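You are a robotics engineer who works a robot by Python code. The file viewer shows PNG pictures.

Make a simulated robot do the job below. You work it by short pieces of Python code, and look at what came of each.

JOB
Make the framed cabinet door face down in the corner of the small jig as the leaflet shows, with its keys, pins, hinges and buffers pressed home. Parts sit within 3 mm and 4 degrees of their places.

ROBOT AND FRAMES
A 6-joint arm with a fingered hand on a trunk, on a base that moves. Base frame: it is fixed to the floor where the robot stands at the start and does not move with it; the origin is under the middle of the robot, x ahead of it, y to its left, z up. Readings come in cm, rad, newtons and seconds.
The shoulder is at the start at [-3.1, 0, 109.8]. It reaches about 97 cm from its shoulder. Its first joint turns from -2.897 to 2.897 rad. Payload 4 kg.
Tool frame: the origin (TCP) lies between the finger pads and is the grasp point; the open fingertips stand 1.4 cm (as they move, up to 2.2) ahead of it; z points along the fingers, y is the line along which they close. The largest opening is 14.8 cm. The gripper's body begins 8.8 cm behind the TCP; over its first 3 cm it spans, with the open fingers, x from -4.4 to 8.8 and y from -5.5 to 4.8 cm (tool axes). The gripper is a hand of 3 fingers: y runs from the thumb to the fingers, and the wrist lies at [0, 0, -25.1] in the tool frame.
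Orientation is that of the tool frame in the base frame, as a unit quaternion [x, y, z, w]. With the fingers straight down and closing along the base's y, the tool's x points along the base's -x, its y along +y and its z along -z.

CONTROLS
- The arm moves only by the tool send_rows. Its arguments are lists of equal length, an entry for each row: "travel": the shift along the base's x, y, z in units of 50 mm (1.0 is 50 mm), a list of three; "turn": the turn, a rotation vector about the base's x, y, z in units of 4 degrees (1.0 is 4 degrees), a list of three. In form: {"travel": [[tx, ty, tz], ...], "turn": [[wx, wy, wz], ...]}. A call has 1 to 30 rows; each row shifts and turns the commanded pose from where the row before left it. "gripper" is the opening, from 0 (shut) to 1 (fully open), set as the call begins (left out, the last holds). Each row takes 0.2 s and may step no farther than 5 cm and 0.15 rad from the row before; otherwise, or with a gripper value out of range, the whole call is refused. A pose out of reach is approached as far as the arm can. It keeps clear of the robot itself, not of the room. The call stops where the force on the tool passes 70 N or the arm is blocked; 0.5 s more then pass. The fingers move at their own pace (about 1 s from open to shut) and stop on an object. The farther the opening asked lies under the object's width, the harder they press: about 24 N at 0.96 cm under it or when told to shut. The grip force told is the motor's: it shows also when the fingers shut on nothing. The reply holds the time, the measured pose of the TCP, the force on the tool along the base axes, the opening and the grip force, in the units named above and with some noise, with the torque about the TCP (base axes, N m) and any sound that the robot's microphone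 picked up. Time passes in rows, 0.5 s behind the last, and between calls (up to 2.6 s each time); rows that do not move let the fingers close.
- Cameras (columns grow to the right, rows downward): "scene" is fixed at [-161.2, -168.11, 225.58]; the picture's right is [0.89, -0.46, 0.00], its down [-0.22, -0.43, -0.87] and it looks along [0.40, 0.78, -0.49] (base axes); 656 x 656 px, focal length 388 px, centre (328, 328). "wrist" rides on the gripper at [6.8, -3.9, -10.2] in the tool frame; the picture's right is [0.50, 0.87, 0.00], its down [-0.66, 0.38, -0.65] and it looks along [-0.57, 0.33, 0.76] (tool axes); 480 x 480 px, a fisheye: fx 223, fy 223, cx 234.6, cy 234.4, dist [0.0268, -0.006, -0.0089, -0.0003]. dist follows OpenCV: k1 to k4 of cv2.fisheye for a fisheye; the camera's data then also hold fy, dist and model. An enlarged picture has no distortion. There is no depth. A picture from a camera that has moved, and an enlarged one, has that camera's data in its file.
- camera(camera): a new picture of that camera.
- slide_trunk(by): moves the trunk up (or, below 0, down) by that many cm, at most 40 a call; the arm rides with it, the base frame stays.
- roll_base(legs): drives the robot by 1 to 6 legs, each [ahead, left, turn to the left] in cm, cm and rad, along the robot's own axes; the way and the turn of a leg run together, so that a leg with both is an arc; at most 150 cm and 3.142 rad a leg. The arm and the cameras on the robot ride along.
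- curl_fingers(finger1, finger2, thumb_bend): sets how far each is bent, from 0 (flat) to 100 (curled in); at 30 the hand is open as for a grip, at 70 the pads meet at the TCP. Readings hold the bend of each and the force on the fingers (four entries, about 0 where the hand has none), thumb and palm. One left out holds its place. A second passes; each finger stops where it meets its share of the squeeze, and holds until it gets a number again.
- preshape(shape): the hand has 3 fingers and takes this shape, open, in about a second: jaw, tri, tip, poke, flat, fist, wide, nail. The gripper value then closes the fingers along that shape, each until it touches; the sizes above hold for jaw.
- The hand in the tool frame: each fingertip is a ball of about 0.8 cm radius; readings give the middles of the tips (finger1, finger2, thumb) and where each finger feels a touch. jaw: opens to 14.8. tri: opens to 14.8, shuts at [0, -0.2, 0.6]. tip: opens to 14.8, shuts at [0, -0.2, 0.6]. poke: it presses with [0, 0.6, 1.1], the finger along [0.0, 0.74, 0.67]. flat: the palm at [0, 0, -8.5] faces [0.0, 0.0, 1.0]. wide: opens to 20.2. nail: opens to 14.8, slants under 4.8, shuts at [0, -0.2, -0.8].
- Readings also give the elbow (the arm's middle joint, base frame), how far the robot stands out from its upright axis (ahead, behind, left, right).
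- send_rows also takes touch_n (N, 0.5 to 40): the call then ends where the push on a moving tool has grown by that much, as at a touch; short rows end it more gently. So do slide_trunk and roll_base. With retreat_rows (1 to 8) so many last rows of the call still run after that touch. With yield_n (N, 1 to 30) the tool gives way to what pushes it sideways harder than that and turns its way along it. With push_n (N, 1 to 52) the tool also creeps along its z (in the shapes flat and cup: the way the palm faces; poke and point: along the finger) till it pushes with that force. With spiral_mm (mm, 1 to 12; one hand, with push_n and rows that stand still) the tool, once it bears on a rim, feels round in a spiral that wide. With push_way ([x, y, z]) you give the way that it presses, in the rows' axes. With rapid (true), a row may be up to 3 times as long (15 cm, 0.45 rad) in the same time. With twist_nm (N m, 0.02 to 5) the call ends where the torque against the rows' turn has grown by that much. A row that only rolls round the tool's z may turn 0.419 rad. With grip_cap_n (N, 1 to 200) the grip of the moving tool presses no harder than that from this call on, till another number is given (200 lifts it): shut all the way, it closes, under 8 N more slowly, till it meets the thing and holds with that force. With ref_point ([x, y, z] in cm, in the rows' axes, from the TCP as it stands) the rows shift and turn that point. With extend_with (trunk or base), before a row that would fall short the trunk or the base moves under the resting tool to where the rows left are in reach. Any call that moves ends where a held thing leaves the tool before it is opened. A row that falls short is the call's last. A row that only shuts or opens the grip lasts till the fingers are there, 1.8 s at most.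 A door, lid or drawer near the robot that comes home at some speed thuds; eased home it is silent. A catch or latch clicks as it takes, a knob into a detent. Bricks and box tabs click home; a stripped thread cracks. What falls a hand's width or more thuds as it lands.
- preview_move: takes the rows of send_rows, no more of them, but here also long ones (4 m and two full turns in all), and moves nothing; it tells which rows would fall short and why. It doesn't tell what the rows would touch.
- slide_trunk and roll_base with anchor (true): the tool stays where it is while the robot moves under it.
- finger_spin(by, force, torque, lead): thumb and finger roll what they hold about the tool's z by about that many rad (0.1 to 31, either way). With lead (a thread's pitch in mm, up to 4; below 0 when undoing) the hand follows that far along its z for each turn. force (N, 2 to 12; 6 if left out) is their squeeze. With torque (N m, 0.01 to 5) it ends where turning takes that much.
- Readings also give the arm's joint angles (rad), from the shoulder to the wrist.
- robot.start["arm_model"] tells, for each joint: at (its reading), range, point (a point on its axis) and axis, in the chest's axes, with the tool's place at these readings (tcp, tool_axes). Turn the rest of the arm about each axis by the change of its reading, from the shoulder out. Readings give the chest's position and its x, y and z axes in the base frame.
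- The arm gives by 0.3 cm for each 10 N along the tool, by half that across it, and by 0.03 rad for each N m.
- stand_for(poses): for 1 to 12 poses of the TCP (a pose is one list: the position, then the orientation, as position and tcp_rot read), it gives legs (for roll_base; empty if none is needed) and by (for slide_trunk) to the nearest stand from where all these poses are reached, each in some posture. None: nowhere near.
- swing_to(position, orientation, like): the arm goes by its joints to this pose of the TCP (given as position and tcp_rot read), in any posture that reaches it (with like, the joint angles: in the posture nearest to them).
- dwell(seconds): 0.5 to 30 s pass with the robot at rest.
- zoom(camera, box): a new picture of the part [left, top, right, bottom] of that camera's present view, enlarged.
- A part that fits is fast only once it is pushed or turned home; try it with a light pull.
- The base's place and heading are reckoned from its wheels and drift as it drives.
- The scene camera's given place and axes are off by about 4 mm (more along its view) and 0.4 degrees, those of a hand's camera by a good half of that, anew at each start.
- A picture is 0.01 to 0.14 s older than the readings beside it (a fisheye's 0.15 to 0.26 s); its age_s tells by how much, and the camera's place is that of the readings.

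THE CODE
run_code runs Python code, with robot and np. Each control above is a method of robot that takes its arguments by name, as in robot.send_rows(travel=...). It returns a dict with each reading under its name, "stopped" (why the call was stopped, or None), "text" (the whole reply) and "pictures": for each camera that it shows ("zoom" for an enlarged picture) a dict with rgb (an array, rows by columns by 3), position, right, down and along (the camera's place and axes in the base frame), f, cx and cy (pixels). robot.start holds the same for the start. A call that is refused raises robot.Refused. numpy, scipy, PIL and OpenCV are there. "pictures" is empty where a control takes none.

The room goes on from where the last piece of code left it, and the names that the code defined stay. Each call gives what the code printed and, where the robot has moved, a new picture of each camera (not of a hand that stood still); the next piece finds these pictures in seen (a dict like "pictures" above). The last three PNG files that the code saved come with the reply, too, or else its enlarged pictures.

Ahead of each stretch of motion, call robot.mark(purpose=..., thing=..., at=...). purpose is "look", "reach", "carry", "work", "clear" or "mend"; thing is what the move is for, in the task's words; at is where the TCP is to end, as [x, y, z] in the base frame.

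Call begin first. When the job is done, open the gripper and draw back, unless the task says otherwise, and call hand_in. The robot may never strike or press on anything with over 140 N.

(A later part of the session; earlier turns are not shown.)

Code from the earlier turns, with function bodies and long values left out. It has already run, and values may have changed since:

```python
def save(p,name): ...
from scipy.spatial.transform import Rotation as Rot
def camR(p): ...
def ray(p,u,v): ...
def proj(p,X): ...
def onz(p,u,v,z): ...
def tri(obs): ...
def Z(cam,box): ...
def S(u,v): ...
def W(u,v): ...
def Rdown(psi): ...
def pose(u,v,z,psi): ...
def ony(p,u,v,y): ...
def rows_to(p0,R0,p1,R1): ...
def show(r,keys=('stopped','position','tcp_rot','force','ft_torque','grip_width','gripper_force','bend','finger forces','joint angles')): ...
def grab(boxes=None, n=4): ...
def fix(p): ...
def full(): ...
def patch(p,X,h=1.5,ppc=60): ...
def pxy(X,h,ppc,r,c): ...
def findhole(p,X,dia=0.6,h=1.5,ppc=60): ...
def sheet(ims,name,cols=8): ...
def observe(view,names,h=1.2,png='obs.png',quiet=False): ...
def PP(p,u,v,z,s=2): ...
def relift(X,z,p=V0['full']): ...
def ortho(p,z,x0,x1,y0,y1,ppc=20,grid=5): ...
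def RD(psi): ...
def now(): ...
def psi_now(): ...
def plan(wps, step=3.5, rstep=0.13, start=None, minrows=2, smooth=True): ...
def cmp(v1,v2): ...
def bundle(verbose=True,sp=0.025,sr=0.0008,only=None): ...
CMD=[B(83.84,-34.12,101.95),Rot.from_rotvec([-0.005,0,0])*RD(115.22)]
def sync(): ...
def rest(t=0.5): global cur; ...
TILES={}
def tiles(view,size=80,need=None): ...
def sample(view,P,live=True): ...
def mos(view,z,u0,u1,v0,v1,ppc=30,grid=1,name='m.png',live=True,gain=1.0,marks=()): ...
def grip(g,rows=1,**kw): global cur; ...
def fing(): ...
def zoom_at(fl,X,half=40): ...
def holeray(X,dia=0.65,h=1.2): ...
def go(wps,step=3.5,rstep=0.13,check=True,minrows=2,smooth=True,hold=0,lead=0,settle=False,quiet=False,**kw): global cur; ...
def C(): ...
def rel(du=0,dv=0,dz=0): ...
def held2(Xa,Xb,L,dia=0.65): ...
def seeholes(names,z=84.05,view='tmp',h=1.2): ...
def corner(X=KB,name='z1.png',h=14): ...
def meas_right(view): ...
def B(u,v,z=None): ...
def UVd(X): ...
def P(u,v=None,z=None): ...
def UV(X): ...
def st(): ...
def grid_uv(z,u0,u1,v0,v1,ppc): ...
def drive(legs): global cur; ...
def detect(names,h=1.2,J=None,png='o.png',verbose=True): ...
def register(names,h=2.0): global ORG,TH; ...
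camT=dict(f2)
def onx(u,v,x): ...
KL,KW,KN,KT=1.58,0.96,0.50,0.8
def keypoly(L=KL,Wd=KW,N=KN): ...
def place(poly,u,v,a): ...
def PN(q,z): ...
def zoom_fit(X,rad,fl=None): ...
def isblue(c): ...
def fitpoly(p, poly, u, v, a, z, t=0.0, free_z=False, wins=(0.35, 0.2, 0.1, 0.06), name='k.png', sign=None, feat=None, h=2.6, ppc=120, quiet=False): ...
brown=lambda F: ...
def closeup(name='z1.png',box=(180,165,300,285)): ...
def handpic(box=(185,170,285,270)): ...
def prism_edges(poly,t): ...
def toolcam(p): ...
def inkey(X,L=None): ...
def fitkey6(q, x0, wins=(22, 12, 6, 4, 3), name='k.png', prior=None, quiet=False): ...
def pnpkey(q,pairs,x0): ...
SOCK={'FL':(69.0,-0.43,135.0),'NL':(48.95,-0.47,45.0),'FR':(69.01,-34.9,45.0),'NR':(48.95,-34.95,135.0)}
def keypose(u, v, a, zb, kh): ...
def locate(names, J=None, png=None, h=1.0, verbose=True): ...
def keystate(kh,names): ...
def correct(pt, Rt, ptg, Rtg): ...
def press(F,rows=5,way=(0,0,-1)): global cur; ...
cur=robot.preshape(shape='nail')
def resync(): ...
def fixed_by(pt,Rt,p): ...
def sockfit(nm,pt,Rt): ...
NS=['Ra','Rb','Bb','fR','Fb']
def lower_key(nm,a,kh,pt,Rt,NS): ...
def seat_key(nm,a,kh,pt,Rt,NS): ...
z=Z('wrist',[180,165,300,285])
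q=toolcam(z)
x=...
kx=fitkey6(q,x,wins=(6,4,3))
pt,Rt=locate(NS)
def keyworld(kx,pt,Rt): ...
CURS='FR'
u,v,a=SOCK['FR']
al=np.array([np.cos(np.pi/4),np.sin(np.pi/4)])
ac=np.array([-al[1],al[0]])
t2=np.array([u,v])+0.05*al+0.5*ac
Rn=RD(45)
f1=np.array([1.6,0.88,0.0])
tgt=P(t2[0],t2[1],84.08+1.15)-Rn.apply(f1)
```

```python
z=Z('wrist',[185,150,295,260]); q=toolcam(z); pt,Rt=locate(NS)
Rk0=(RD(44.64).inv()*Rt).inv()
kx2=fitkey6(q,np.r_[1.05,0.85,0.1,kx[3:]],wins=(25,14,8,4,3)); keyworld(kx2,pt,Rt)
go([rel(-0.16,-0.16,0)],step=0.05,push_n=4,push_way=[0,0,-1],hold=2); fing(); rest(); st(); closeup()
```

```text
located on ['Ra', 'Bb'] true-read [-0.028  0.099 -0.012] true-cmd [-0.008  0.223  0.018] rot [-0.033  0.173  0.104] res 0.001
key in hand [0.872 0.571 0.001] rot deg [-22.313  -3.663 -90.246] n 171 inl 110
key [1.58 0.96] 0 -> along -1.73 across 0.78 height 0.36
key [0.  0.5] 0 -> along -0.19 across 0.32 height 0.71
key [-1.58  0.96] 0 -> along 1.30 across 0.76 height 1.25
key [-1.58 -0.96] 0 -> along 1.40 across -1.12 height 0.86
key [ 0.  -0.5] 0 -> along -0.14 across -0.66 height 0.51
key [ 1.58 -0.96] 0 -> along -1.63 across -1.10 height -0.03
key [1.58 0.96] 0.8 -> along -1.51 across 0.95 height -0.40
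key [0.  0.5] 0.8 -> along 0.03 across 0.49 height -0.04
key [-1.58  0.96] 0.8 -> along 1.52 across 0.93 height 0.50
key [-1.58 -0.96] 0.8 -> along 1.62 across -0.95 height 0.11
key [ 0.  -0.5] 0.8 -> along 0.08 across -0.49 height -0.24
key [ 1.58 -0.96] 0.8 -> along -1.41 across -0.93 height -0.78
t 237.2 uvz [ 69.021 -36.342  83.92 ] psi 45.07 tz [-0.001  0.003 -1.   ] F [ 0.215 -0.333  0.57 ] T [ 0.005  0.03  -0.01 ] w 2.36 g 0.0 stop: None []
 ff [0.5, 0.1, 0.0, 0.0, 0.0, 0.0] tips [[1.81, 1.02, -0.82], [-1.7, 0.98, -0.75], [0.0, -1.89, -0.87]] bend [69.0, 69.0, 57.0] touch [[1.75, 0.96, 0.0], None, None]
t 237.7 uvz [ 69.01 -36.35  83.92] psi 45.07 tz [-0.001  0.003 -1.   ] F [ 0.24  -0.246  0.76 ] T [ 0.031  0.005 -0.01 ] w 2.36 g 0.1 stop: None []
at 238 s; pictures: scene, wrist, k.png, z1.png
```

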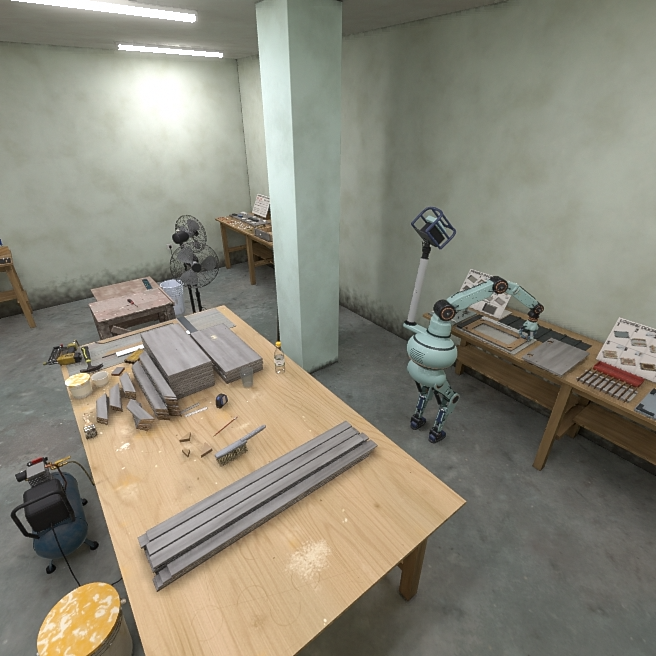

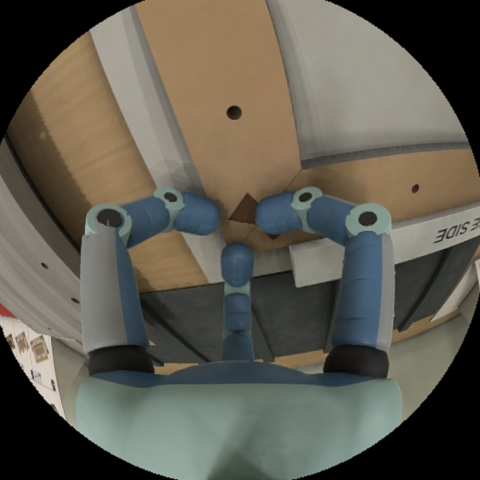

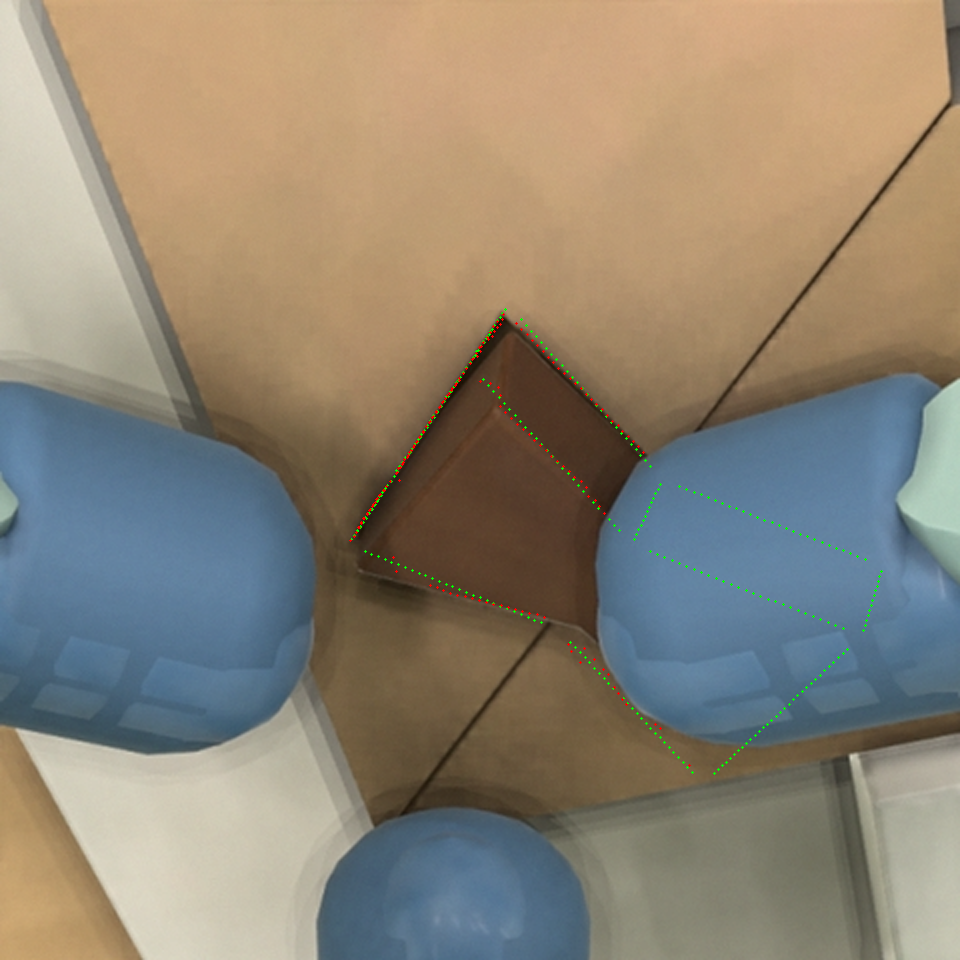

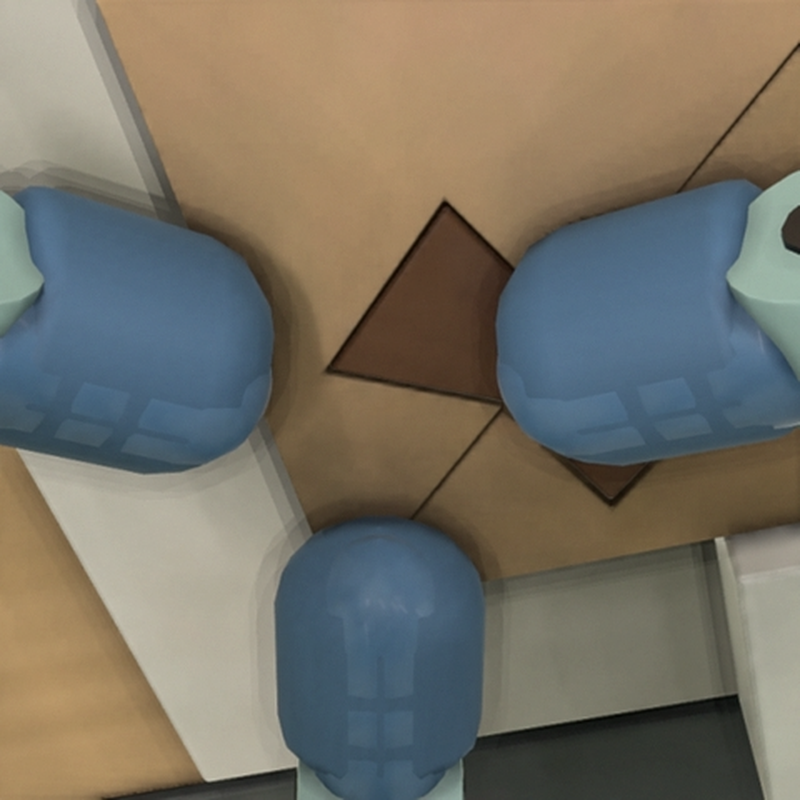

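```python
robot.mark(purpose='reach',thing='key',at=P(68.4,21.4,83.7).tolist())
go([rel(0,0,2.0)],step=1.0,quiet=True)
go([(P(67,-22,93),RD(48)),(P(66,5,96),RD(54)),(P(67.5,21.2,94),RD(56))],gripper=0.29,step=3.6,settle=True); fing()
print('err',UV(now()[0])-C())
pz=zoom_fit(P(69,21.5,84.5),3.0)
kD=fitpoly(pz,keypoly(),69,21.5,-5,84.5,t=KT,free_z=False,feat=brown,sign=-1,wins=(0.7,0.35,0.2,0.1,0.06))
mos('V26',85.0,60,78,9,35,ppc=45,gain=1.3); print(UV(fix(TILES['V26']['full'])['position']))
```

```text
t 243.2 uvz [67.536 21.398 94.11 ] psi 56.22 tz [ 0.001 -0.003 -1.   ] F [0.135 0.128 0.07 ] T [ 0.015  0.028 -0.01 ] w 4.09 g 0.0 stop: None []
 ff [0.0, 0.0, 0.0, 0.1, 0.1, 0.0] tips [[2.53, 1.5, -0.81], [-2.5, 1.52, -0.87], [-0.01, -3.0, -0.81]] bend [63.0, 62.0, 51.0] touch None
err [0.036 0.198 0.11 ]
fit [69.116 21.631 -7.909 84.5  ] n 128 inl 87 med 0.010
[ 59.284  21.911 104.314]
at 243 s; pictures: scene, wrist, k.png, m.png
```

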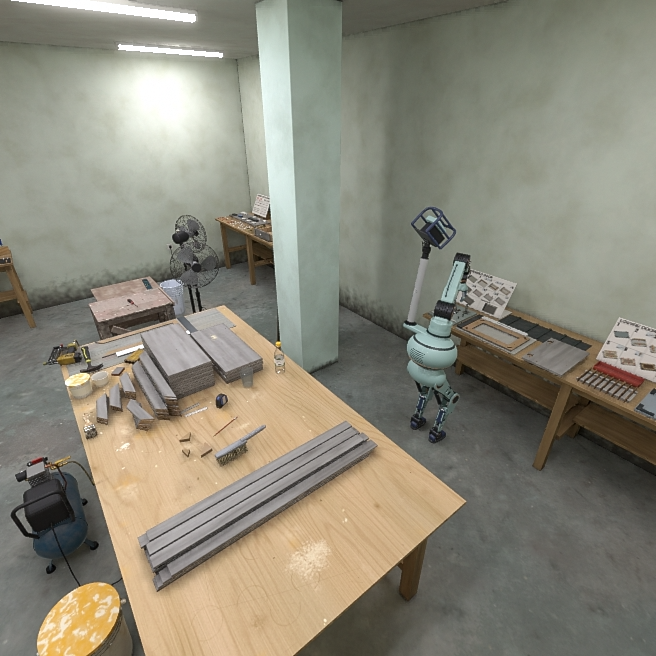

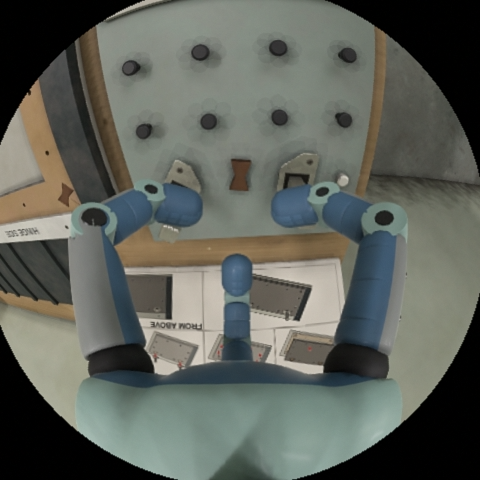

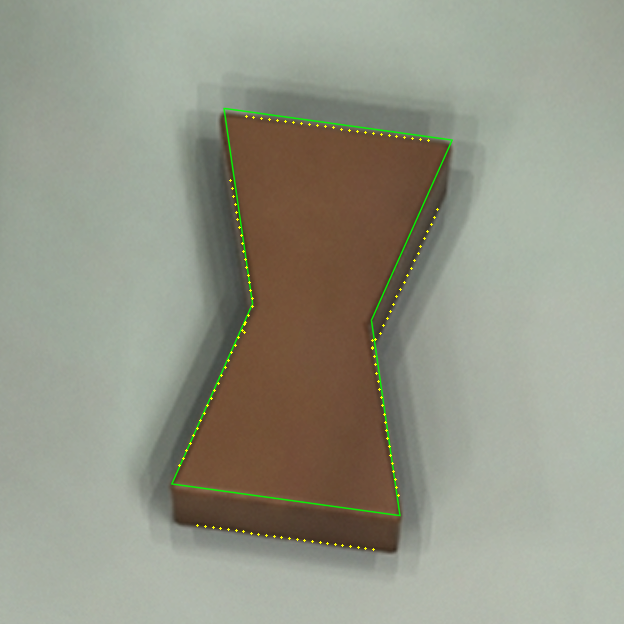

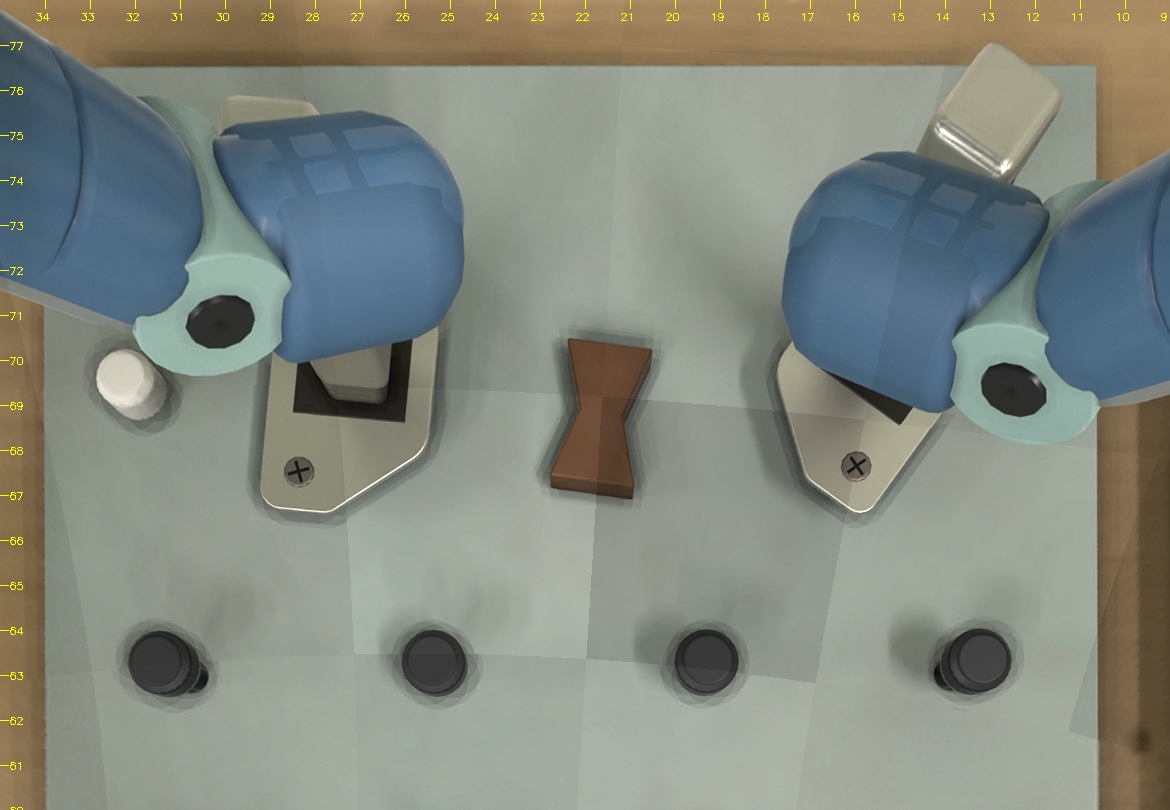

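```python
resync()
go([(P(68.5,21.6,86.0),RD(58))],gripper=0.305,step=2.0,touch_n=3,settle=True); fing()
print('err',UV(now()[0])-C())
pz=zoom_fit(P(69,21.5,84.5),3.0)
kD=fitpoly(pz,keypoly(),*kD[:3],84.45,t=KT,free_z=False,feat=brown,sign=-1)
mos('V27',85.0,60,78,9,35,ppc=45,gain=1.3);
```

```text
t 247.3 uvz [68.365 21.321 86.   ] psi 58.09 tz [ 0.002 -0.005 -1.   ] F [-0.23  -0.264  0.09 ] T [-0.008  0.012  0.02 ] w 4.63 g 0.1 stop: None []
 ff [0.1, 0.0, 0.1, 0.0, 0.0, 0.0] tips [[2.54, 1.43, -0.81], [-2.5, 1.52, -0.87], [0.07, -3.11, -0.78]] bend [62.0, 62.0, 51.0] touch None
err [-0.135 -0.279  0.   ]
fit [69.013 21.598 -7.444 84.45 ] n 115 inl 83 med 0.008
at 247 s; pictures: scene, wrist, k.png, m.png
```

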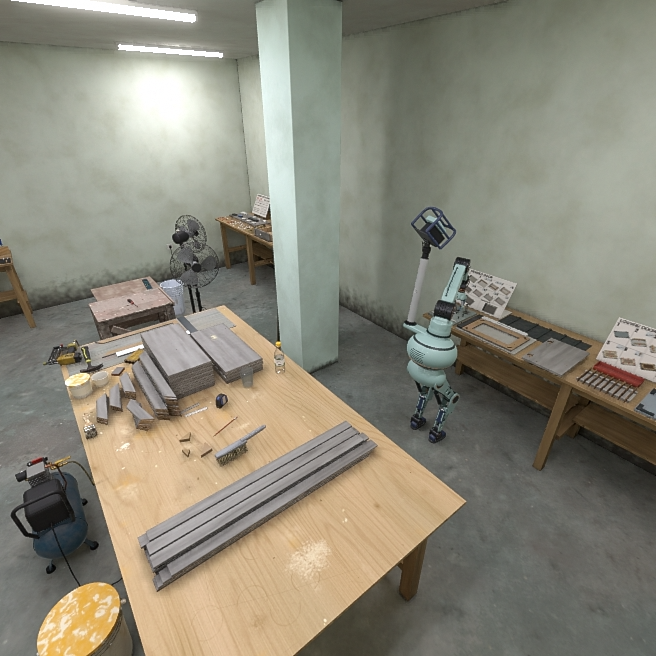

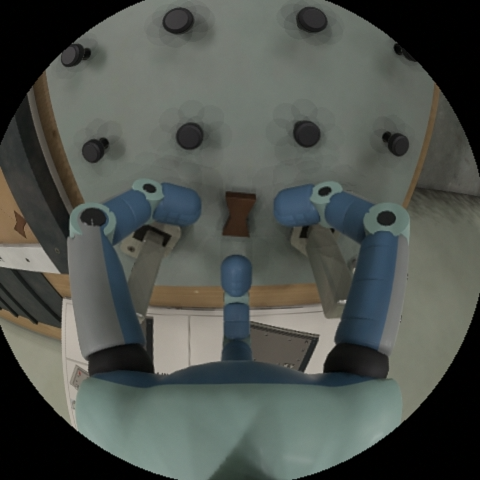

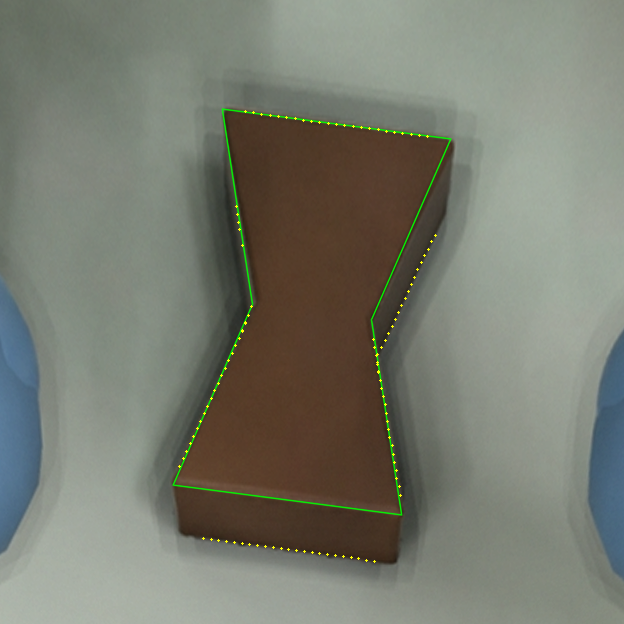

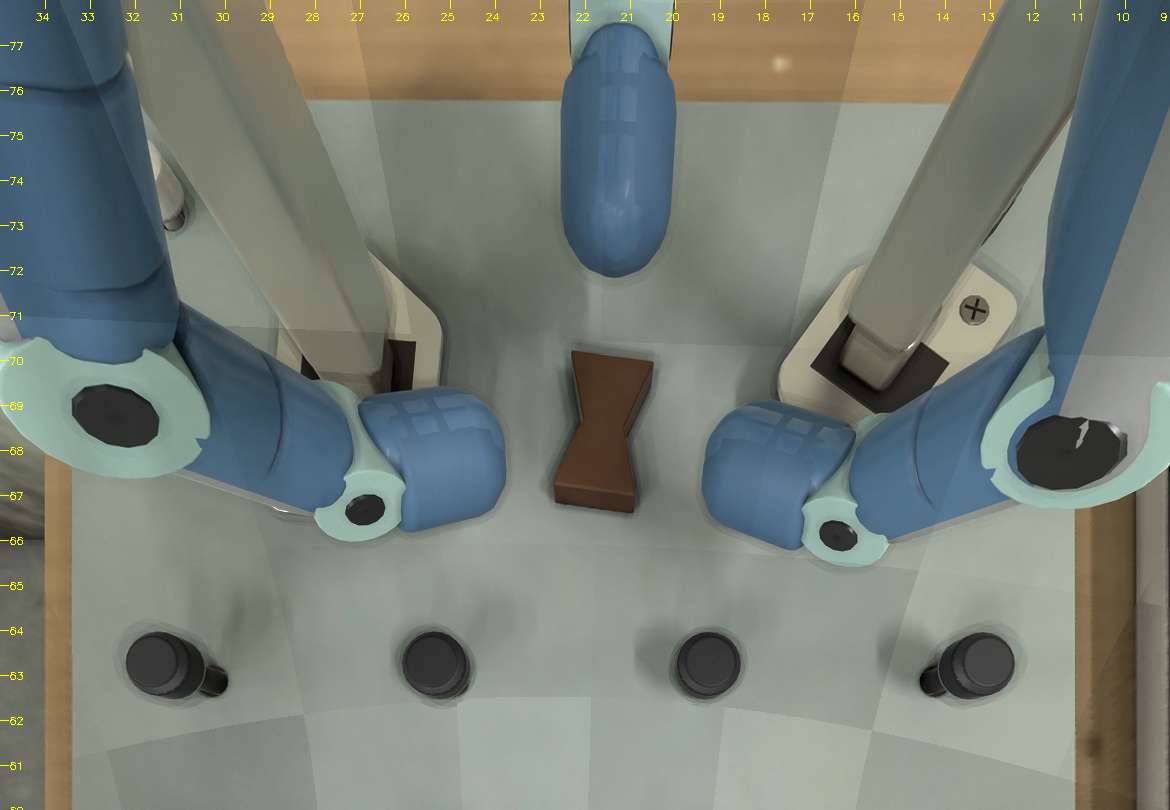

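```python
go([rel(0.17,0.2,-1.1)],step=0.6,touch_n=2,quiet=True)
if not cur['stopped']: go([rel(0,0,-1.6)],step=0.2,touch_n=2)
fing(); closeup(box=(140,140,340,340))
```

```text
t 250.3 uvz [68.456 21.772 83.6  ] psi 58.09 tz [ 0.002 -0.005 -1.   ] F [ 0.672 -0.221  0.6  ] T [ 0.037  0.034 -0.01 ] w 4.7 g 0.1 stop: stopped in row 9: the force on the tool changed by as much as was asked; the commanded pose now lies on the row's line, as far along as the tool got []
 ff [0.2, 0.0, 0.1, 0.1, 0.0, 0.0] tips [[2.54, 1.43, -0.81], [-2.5, 1.52, -0.87], [0.07, -3.11, -0.78]] bend [62.0, 62.0, 51.0] touch None
at 250 s; pictures: scene, wrist, z1.png
```

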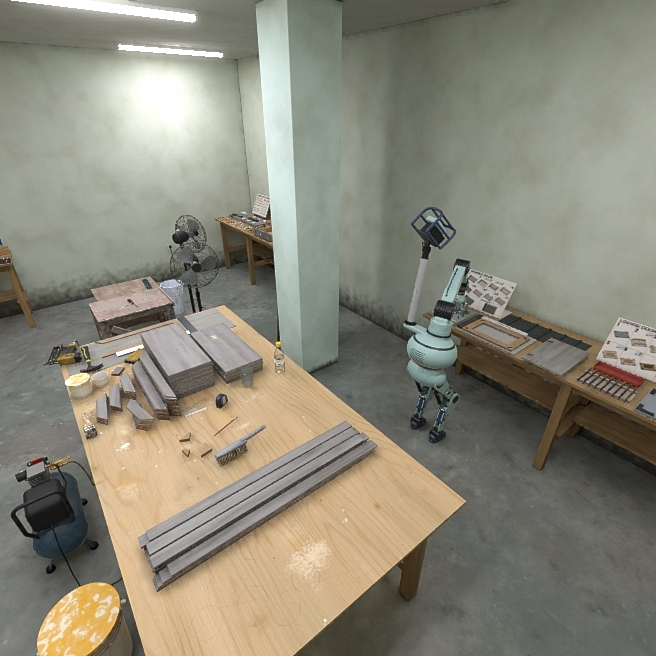

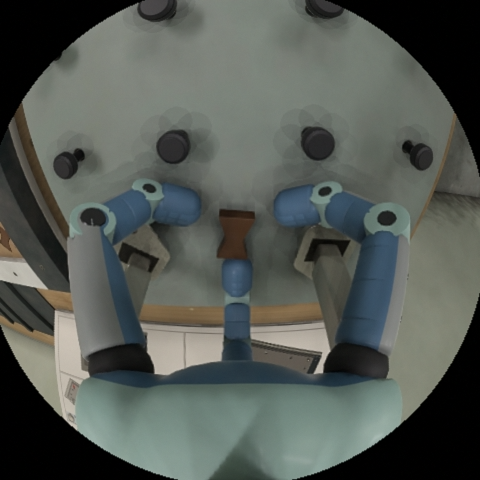

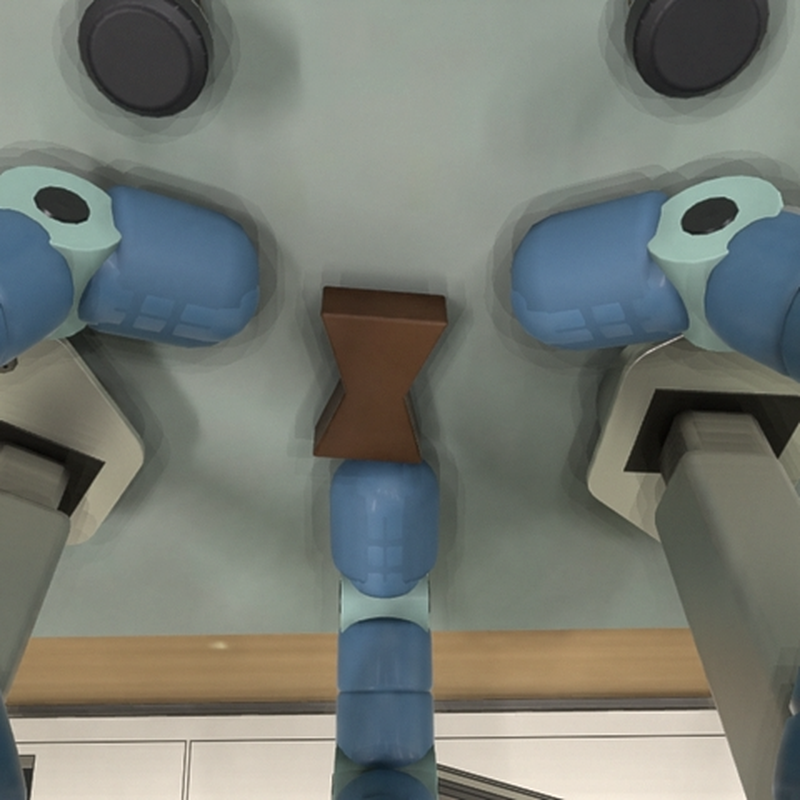

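```python
grip(0.0,rows=7,grip_cap_n=5); fing()
robot.mark(purpose='carry',thing='key',at=P(48.95,-34.95,84.1).tolist())
go([rel(-0.1,0,3.3)],step=0.8,settle=True); fing()
q,z=handpic(); q=toolcam(z); closeup()
kh=fitkey6(q,np.r_[0.5,-0.3,-0.85,0,0,np.radians(150)],wins=(22,12,6,4,3))
```

```text
t 253.3 uvz [68.457 21.782 83.6  ] psi 58.09 tz [ 0.002 -0.005 -1.   ] F [-0.179 -0.151  0.13 ] T [-0.031 -0.005  0.02 ] w 1.22 g 4.4 stop: None []
 ff [4.0, 3.9, 0.0, 0.0, 3.7, 0.1] tips [[1.09, 0.68, -0.8], [-1.0, 0.68, -0.89], [-0.09, -1.53, -0.81]] bend [72.0, 73.0, 59.0]
 ff [4.0, 3.9, 0.0, 0.0, 3.7, 0.1] tips [[1.09, 0.68, -0.8], [-1.0, 0.68, -0.89], [-0.09, -1.53, -0.81]] bend [72.0, 73.0, 59.0] touch [[0.74, 0.26, -0.79], [-0.58, 0.15, -0.8], [0.21, -0.99, -0.78]]
t 255.4 uvz [68.527 21.831 87.04 ] psi 58.09 tz [ 0.002 -0.005 -1.   ] F [-0.269 -0.196  0.   ] T [0.005 0.03  0.01 ] w 1.22 g 4.5 stop: None []
 ff [4.1, 4.0, 0.0, 0.0, 3.8, 0.0] tips [[1.09, 0.68, -0.8], [-1.0, 0.68, -0.89], [-0.09, -1.53, -0.81]] bend [72.0, 73.0, 59.0] touch [[0.62, 0.18, -0.8], [-0.51, 0.25, -0.74], [0.17, -0.98, -0.83]]
key in hand [-0.22  -0.019  0.397] rot deg [  0.717   4.415 146.605] n 127 inl 71
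at 255 s; pictures: scene, wrist, z1.png, k.png
```

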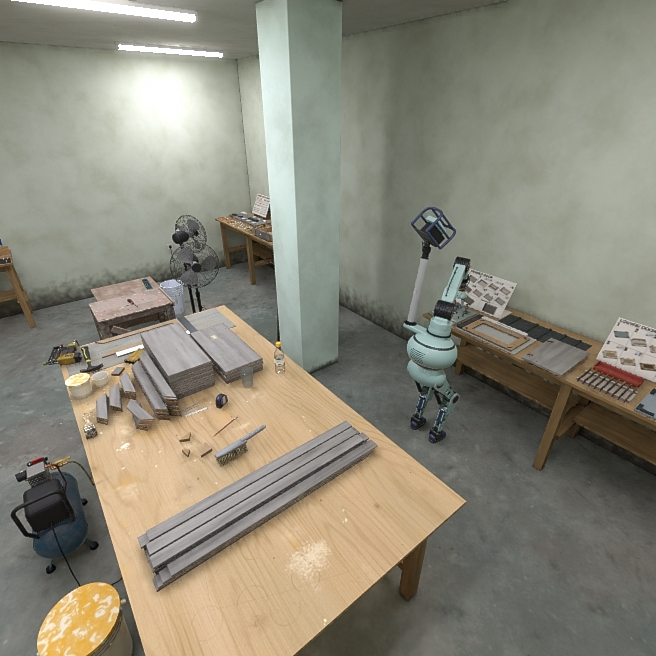

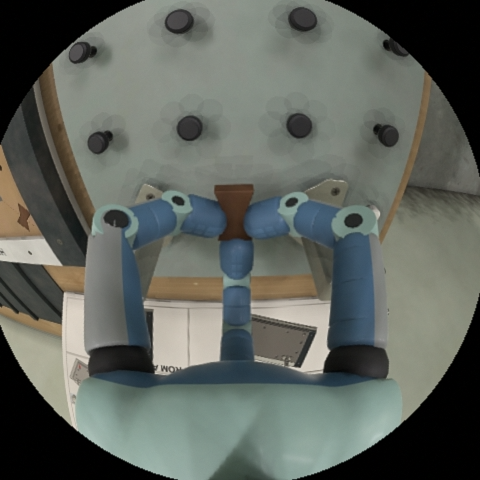

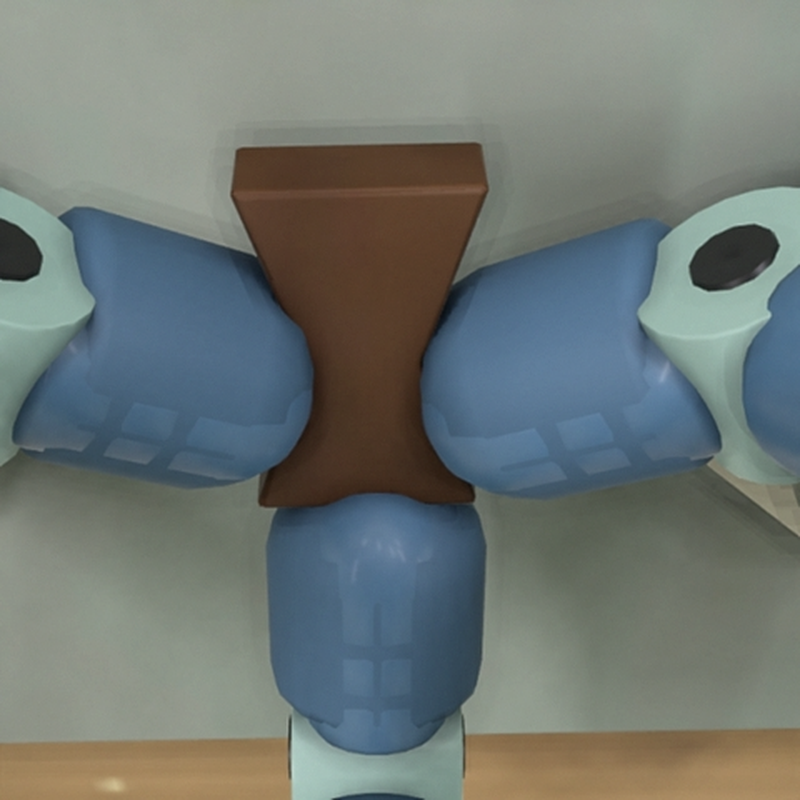

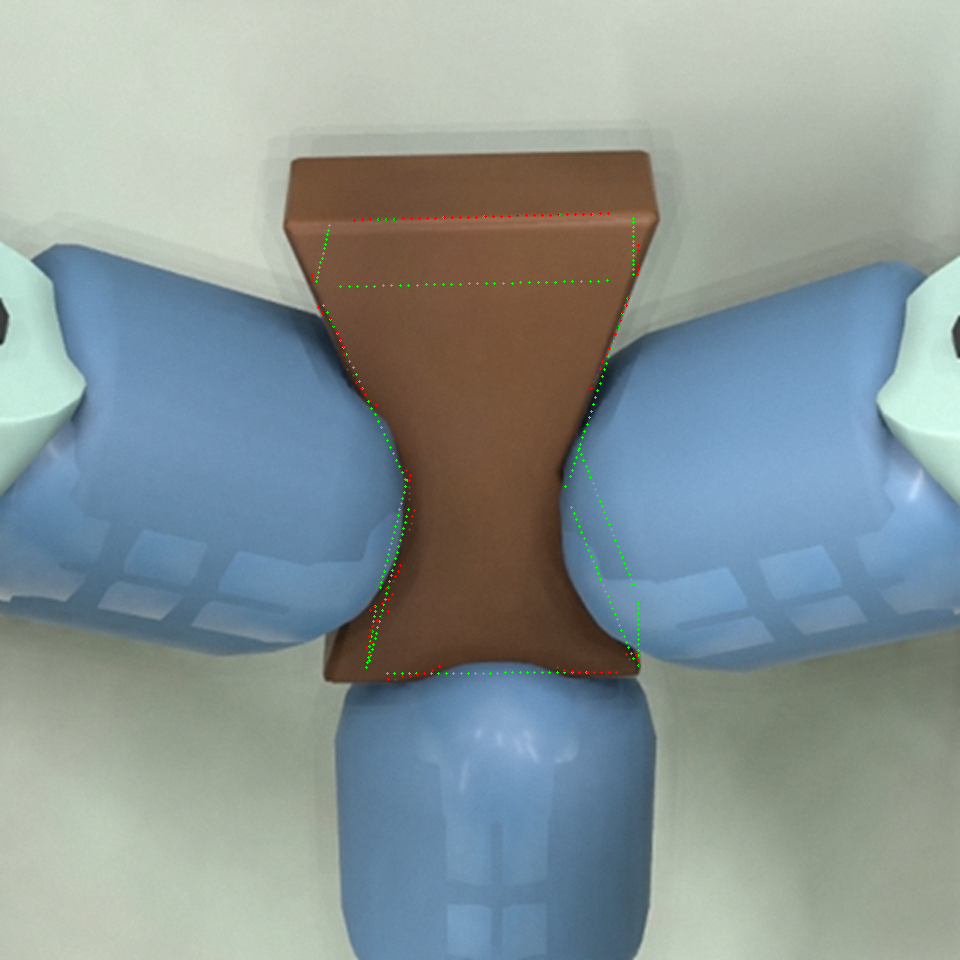

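```python
x=pnpkey(q,[((-KL,KW,0),(141.5,113)),((-KL,-KW,0),(330,109)),((-KL,KW,KT),(145,78.5)),((-KL,-KW,KT),(325,74.5)),((KL,KW,0),(161.5,341)),((KL,-KW,0),(320,337.5))],[0.5,-0.3,-0.85,0,0,np.radians(150)])
kh=fitkey6(q,x,wins=(5,4,3),name=None)
pt,Rt=keypose(48.95,-34.95,315,87.4,kh); print(UV(pt))
go([(P(62,21,88.5),RD(58)),(P(55,10,90),RD(50)),(P(50,-20,89.5),RD(28)),(pt,Rt)],step=3.4,settle=True); fing()
q,z=handpic(); q=toolcam(z); kh2=fitkey6(q,kh,wins=(8,5,4,3))
NS=['Ra','Rb','Fb','Fa','Bb']
pt,Rt=keystate(kh2,NS); sk=sockfit('NR',pt,Rt)
```

```text
[ 0.795 -0.682 -0.998] [ -0.594  -0.802 149.179] 1.8915784608011847
key in hand [ 0.797 -0.683 -0.933] rot deg [ -1.146  -0.768 148.95 ] n 137 inl 92
[ 49.806 -35.542  87.258]
t 260.4 uvz [ 49.834 -35.537  87.22 ] psi 14.05 tz [ 0.004  0.016 -1.   ] F [ 0.053 -0.213 -0.09 ] T [-0.008  0.012 -0.01 ] w 1.25 g 5.0 stop: None []
 ff [4.5, 3.5, 0.0, 0.0, 4.0, 0.0] tips [[1.03, 0.58, -0.88], [-0.96, 0.54, -0.87], [-0.01, -1.55, -0.84]] bend [73.0, 73.0, 59.0] touch [[0.81, 0.03, -0.65], [-0.48, 0.17, -0.7], [0.08, -0.98, -0.81]]
key in hand [ 0.646 -0.605 -0.812] rot deg [ -1.179  -0.318 149.696] n 169 inl 123
located on ['Fb', 'Bb'] true-read [ 0.112  0.169 -0.161] true-cmd [ 0.14   0.174 -0.198] rot [-0.096 -0.152  0.125] res 0.002
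key underside at [ 49.205 -34.901  87.076] axis 134.38 tilt [0.448 0.049]
fit [ 48.959 -34.904 135.276  84.08 ] n 71 inl 57 med 0.008
at 260 s; pictures: scene, wrist, k.png, s.png
```

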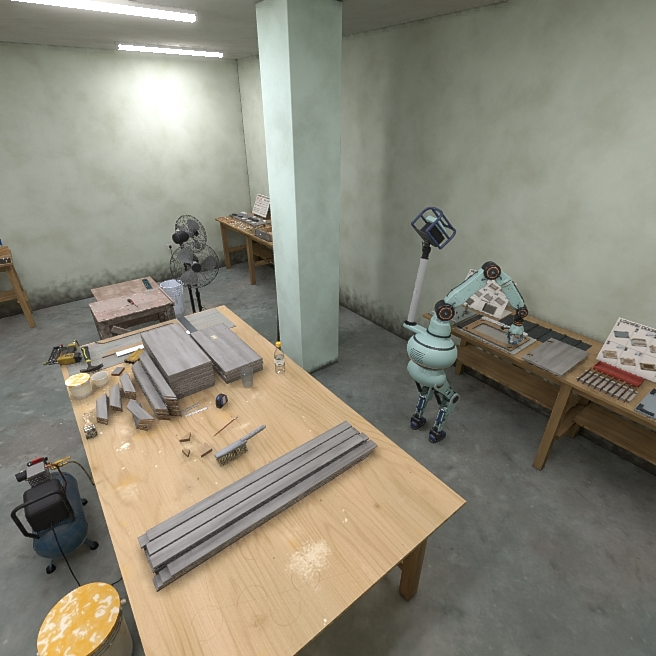

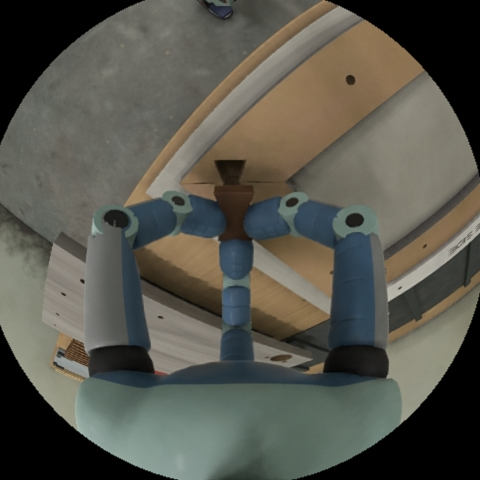

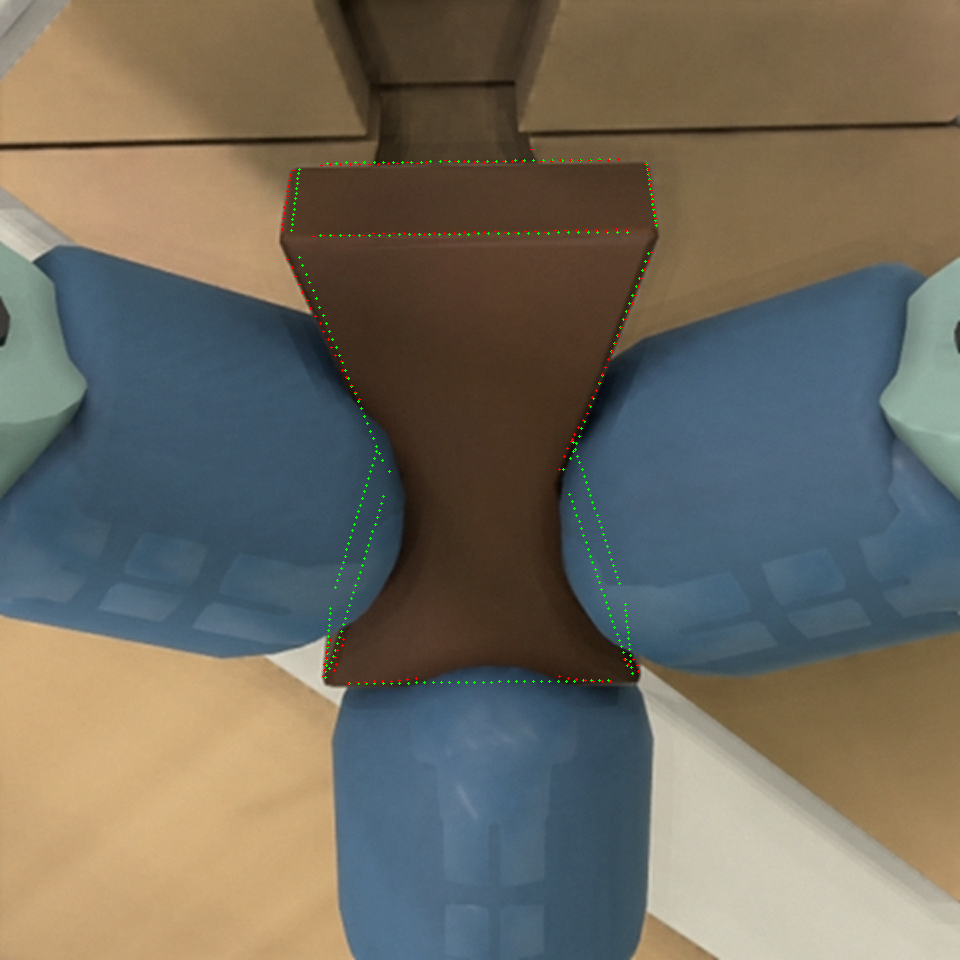

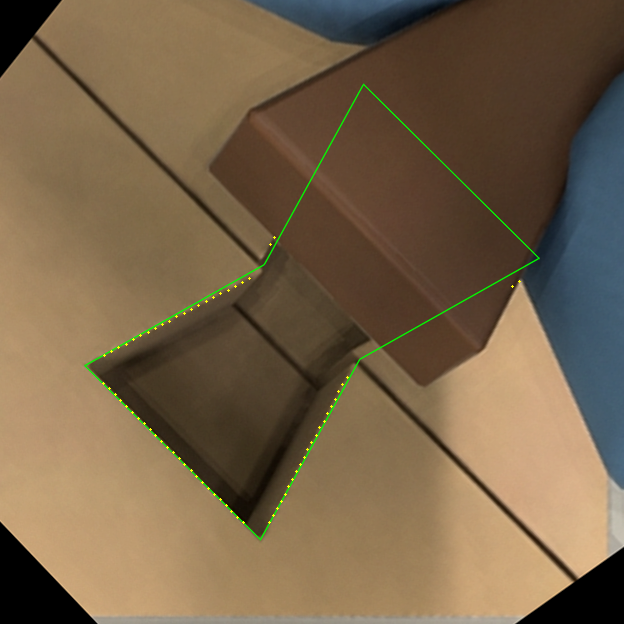

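```python
kh=np.r_[0.71,-0.64,-0.9,np.radians([-0.8,-0.4,149.3])]
SOCK['NR']=(48.95,-34.92,135.0)
kh2,pt,Rt=lower_key('NR',315,kh,pt,Rt,NS)
def alongray(k,z=-0.9):
    k=k.copy(); c=camT['position']; k[:3]=c+(k[:3]-c)*(z-c[2])/(k[2]-c[2]); return k
kh=alongray(kh2); pt,Rt=keystate(kh,NS)
```

```text
t 262.5 uvz [ 49.617 -35.671  84.58 ] psi 14.21 tz [ 0.003  0.009 -1.   ] F [-0.352 -0.15   0.04 ] T [0.002 0.01  0.   ] w 1.25 g 4.5 stop: None []
 ff [4.3, 3.4, 0.0, 0.0, 4.0, 0.0] tips [[1.03, 0.58, -0.88], [-0.96, 0.54, -0.87], [-0.01, -1.55, -0.84]] bend [73.0, 73.0, 59.0] touch [[0.85, 0.14, -0.57], [-0.49, 0.24, -0.77], [0.13, -1.06, -0.79]]
key in hand [ 0.602 -0.6   -0.747] rot deg [ -1.612   0.088 149.347] n 176 inl 130
located on ['Rb', 'Fb', 'Bb'] true-read [ 0.05   0.087 -0.084] true-cmd [ 0.062  0.03  -0.096] rot [-0.011  0.044  0.002] res 0.019
key underside at [ 48.947 -35.16   84.451] axis 134.82 tilt [ 0.415 -0.261]
located on ['Rb', 'Fb', 'Bb'] true-read [ 0.049  0.087 -0.084] true-cmd [ 0.061  0.03  -0.096] rot [-0.012  0.045 -0.002] res 0.019
key underside at [ 48.867 -35.079  84.606] axis 134.82 tilt [ 0.414 -0.263]
at 262 s; pictures: scene, wrist, k.png
```

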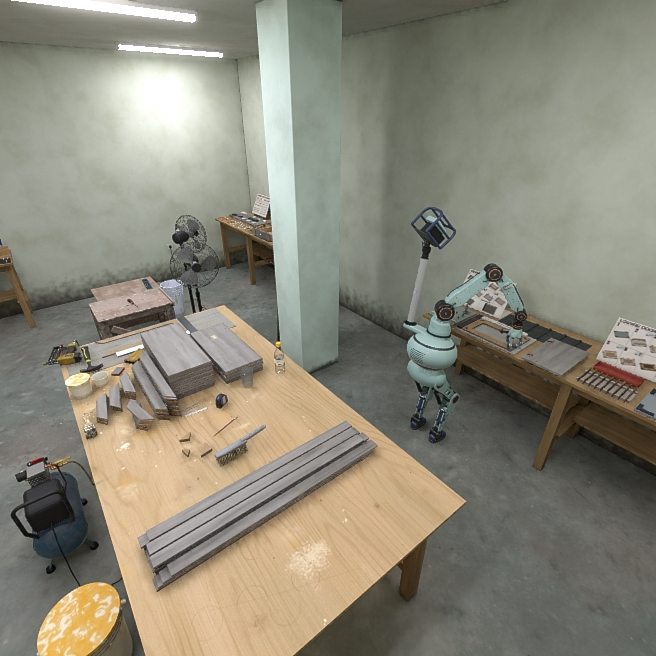

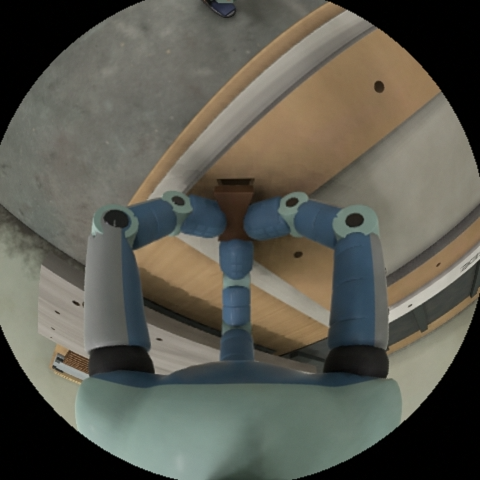

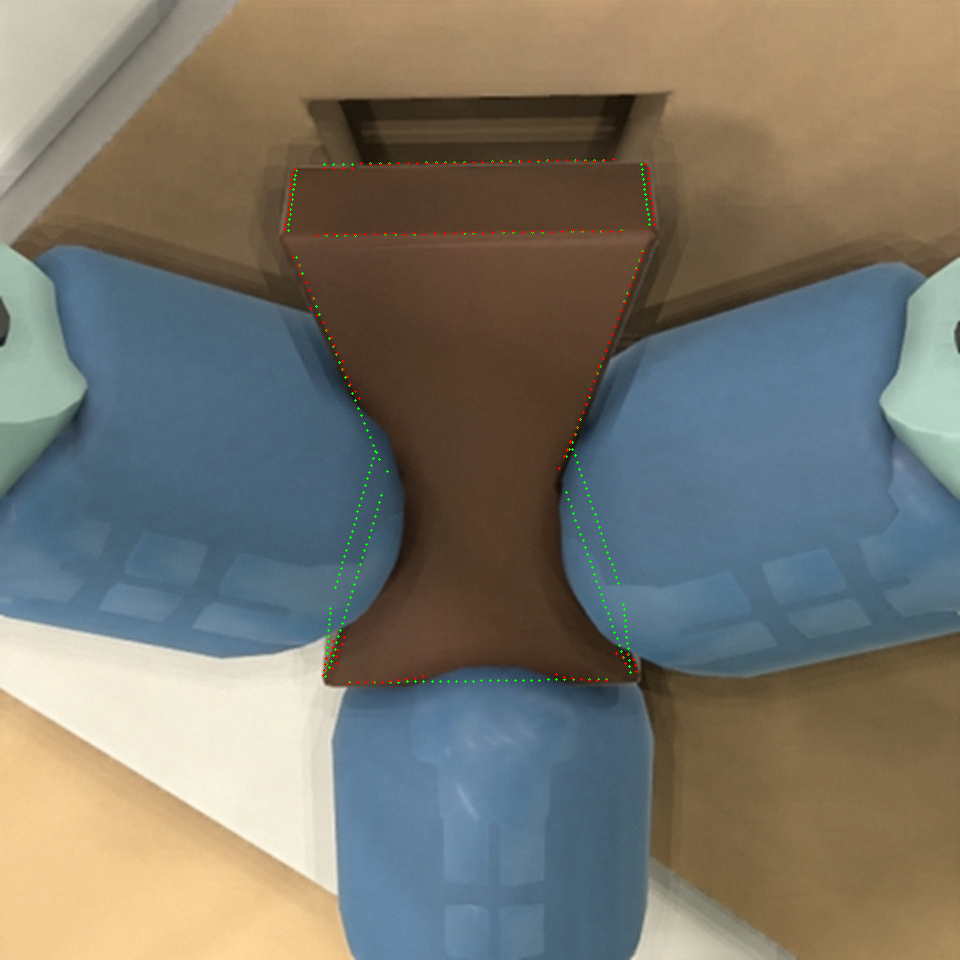

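```python
z=Z('wrist',[185,170,285,270]); pz=fixed_by(pt,Rt,z)
c1=UV(onz(pz,150.8,49.0,84.08)); c2=UV(onz(pz,336.2,45.8,84.08)); print(c1,c2,np.linalg.norm(c1-c2),np.degrees(np.arctan2(*(c2-c1)[1::-1])))
cc=(c1+c2)[:2]/2+1.665*np.array([np.cos(-np.pi/4),np.sin(-np.pi/4)]); print(cc)
SOCK['NR']=(cc[0],cc[1],135.0)
kh=np.r_[kh[:3],np.radians([-1,0,149.3])]
kh2,pt,Rt=seat_key('NR',315,kh,pt,Rt,NS)
```

```text
[ 47.014 -34.539  84.08 ] [ 48.498 -33.063  84.08 ] 2.0936988058982964 44.84747470276356
[ 48.933 -34.979]
t 266.0 uvz [ 49.576 -35.501  83.88 ] psi 14.63 tz [-0.002  0.01  -1.   ] F [-0.31  -0.544  1.07 ] T [0.004 0.02  0.02 ] w 1.26 g 5.0 stop: stopped in row 7: the force on the tool changed by as much as was asked; the commanded pose now lies on the row's line, as far along as the tool got []
 ff [4.5, 4.2, 0.0, 0.0, 5.0, 0.0] tips [[1.03, 0.58, -0.88], [-0.99, 0.48, -0.91], [-0.01, -1.55, -0.84]] bend [73.0, 73.0, 59.0] touch [[0.75, 0.18, -0.72], [-0.68, 0.24, -0.75], [0.1, -0.98, -0.73]]
key in hand [ 0.688 -0.635 -0.866] rot deg [ -0.535   0.38  148.948] n 172 inl 120
located on ['Rb', 'Fb', 'Bb'] true-read [ 0.095  0.036 -0.031] true-cmd [-0.005  0.052 -0.031] rot [ 0.027 -0.062  0.387] res 0.020
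key underside at [ 48.889 -34.964  83.924] axis 135.74 tilt [0.18 0.48]
at 266 s; pictures: scene, wrist, k.png, z1.png
```

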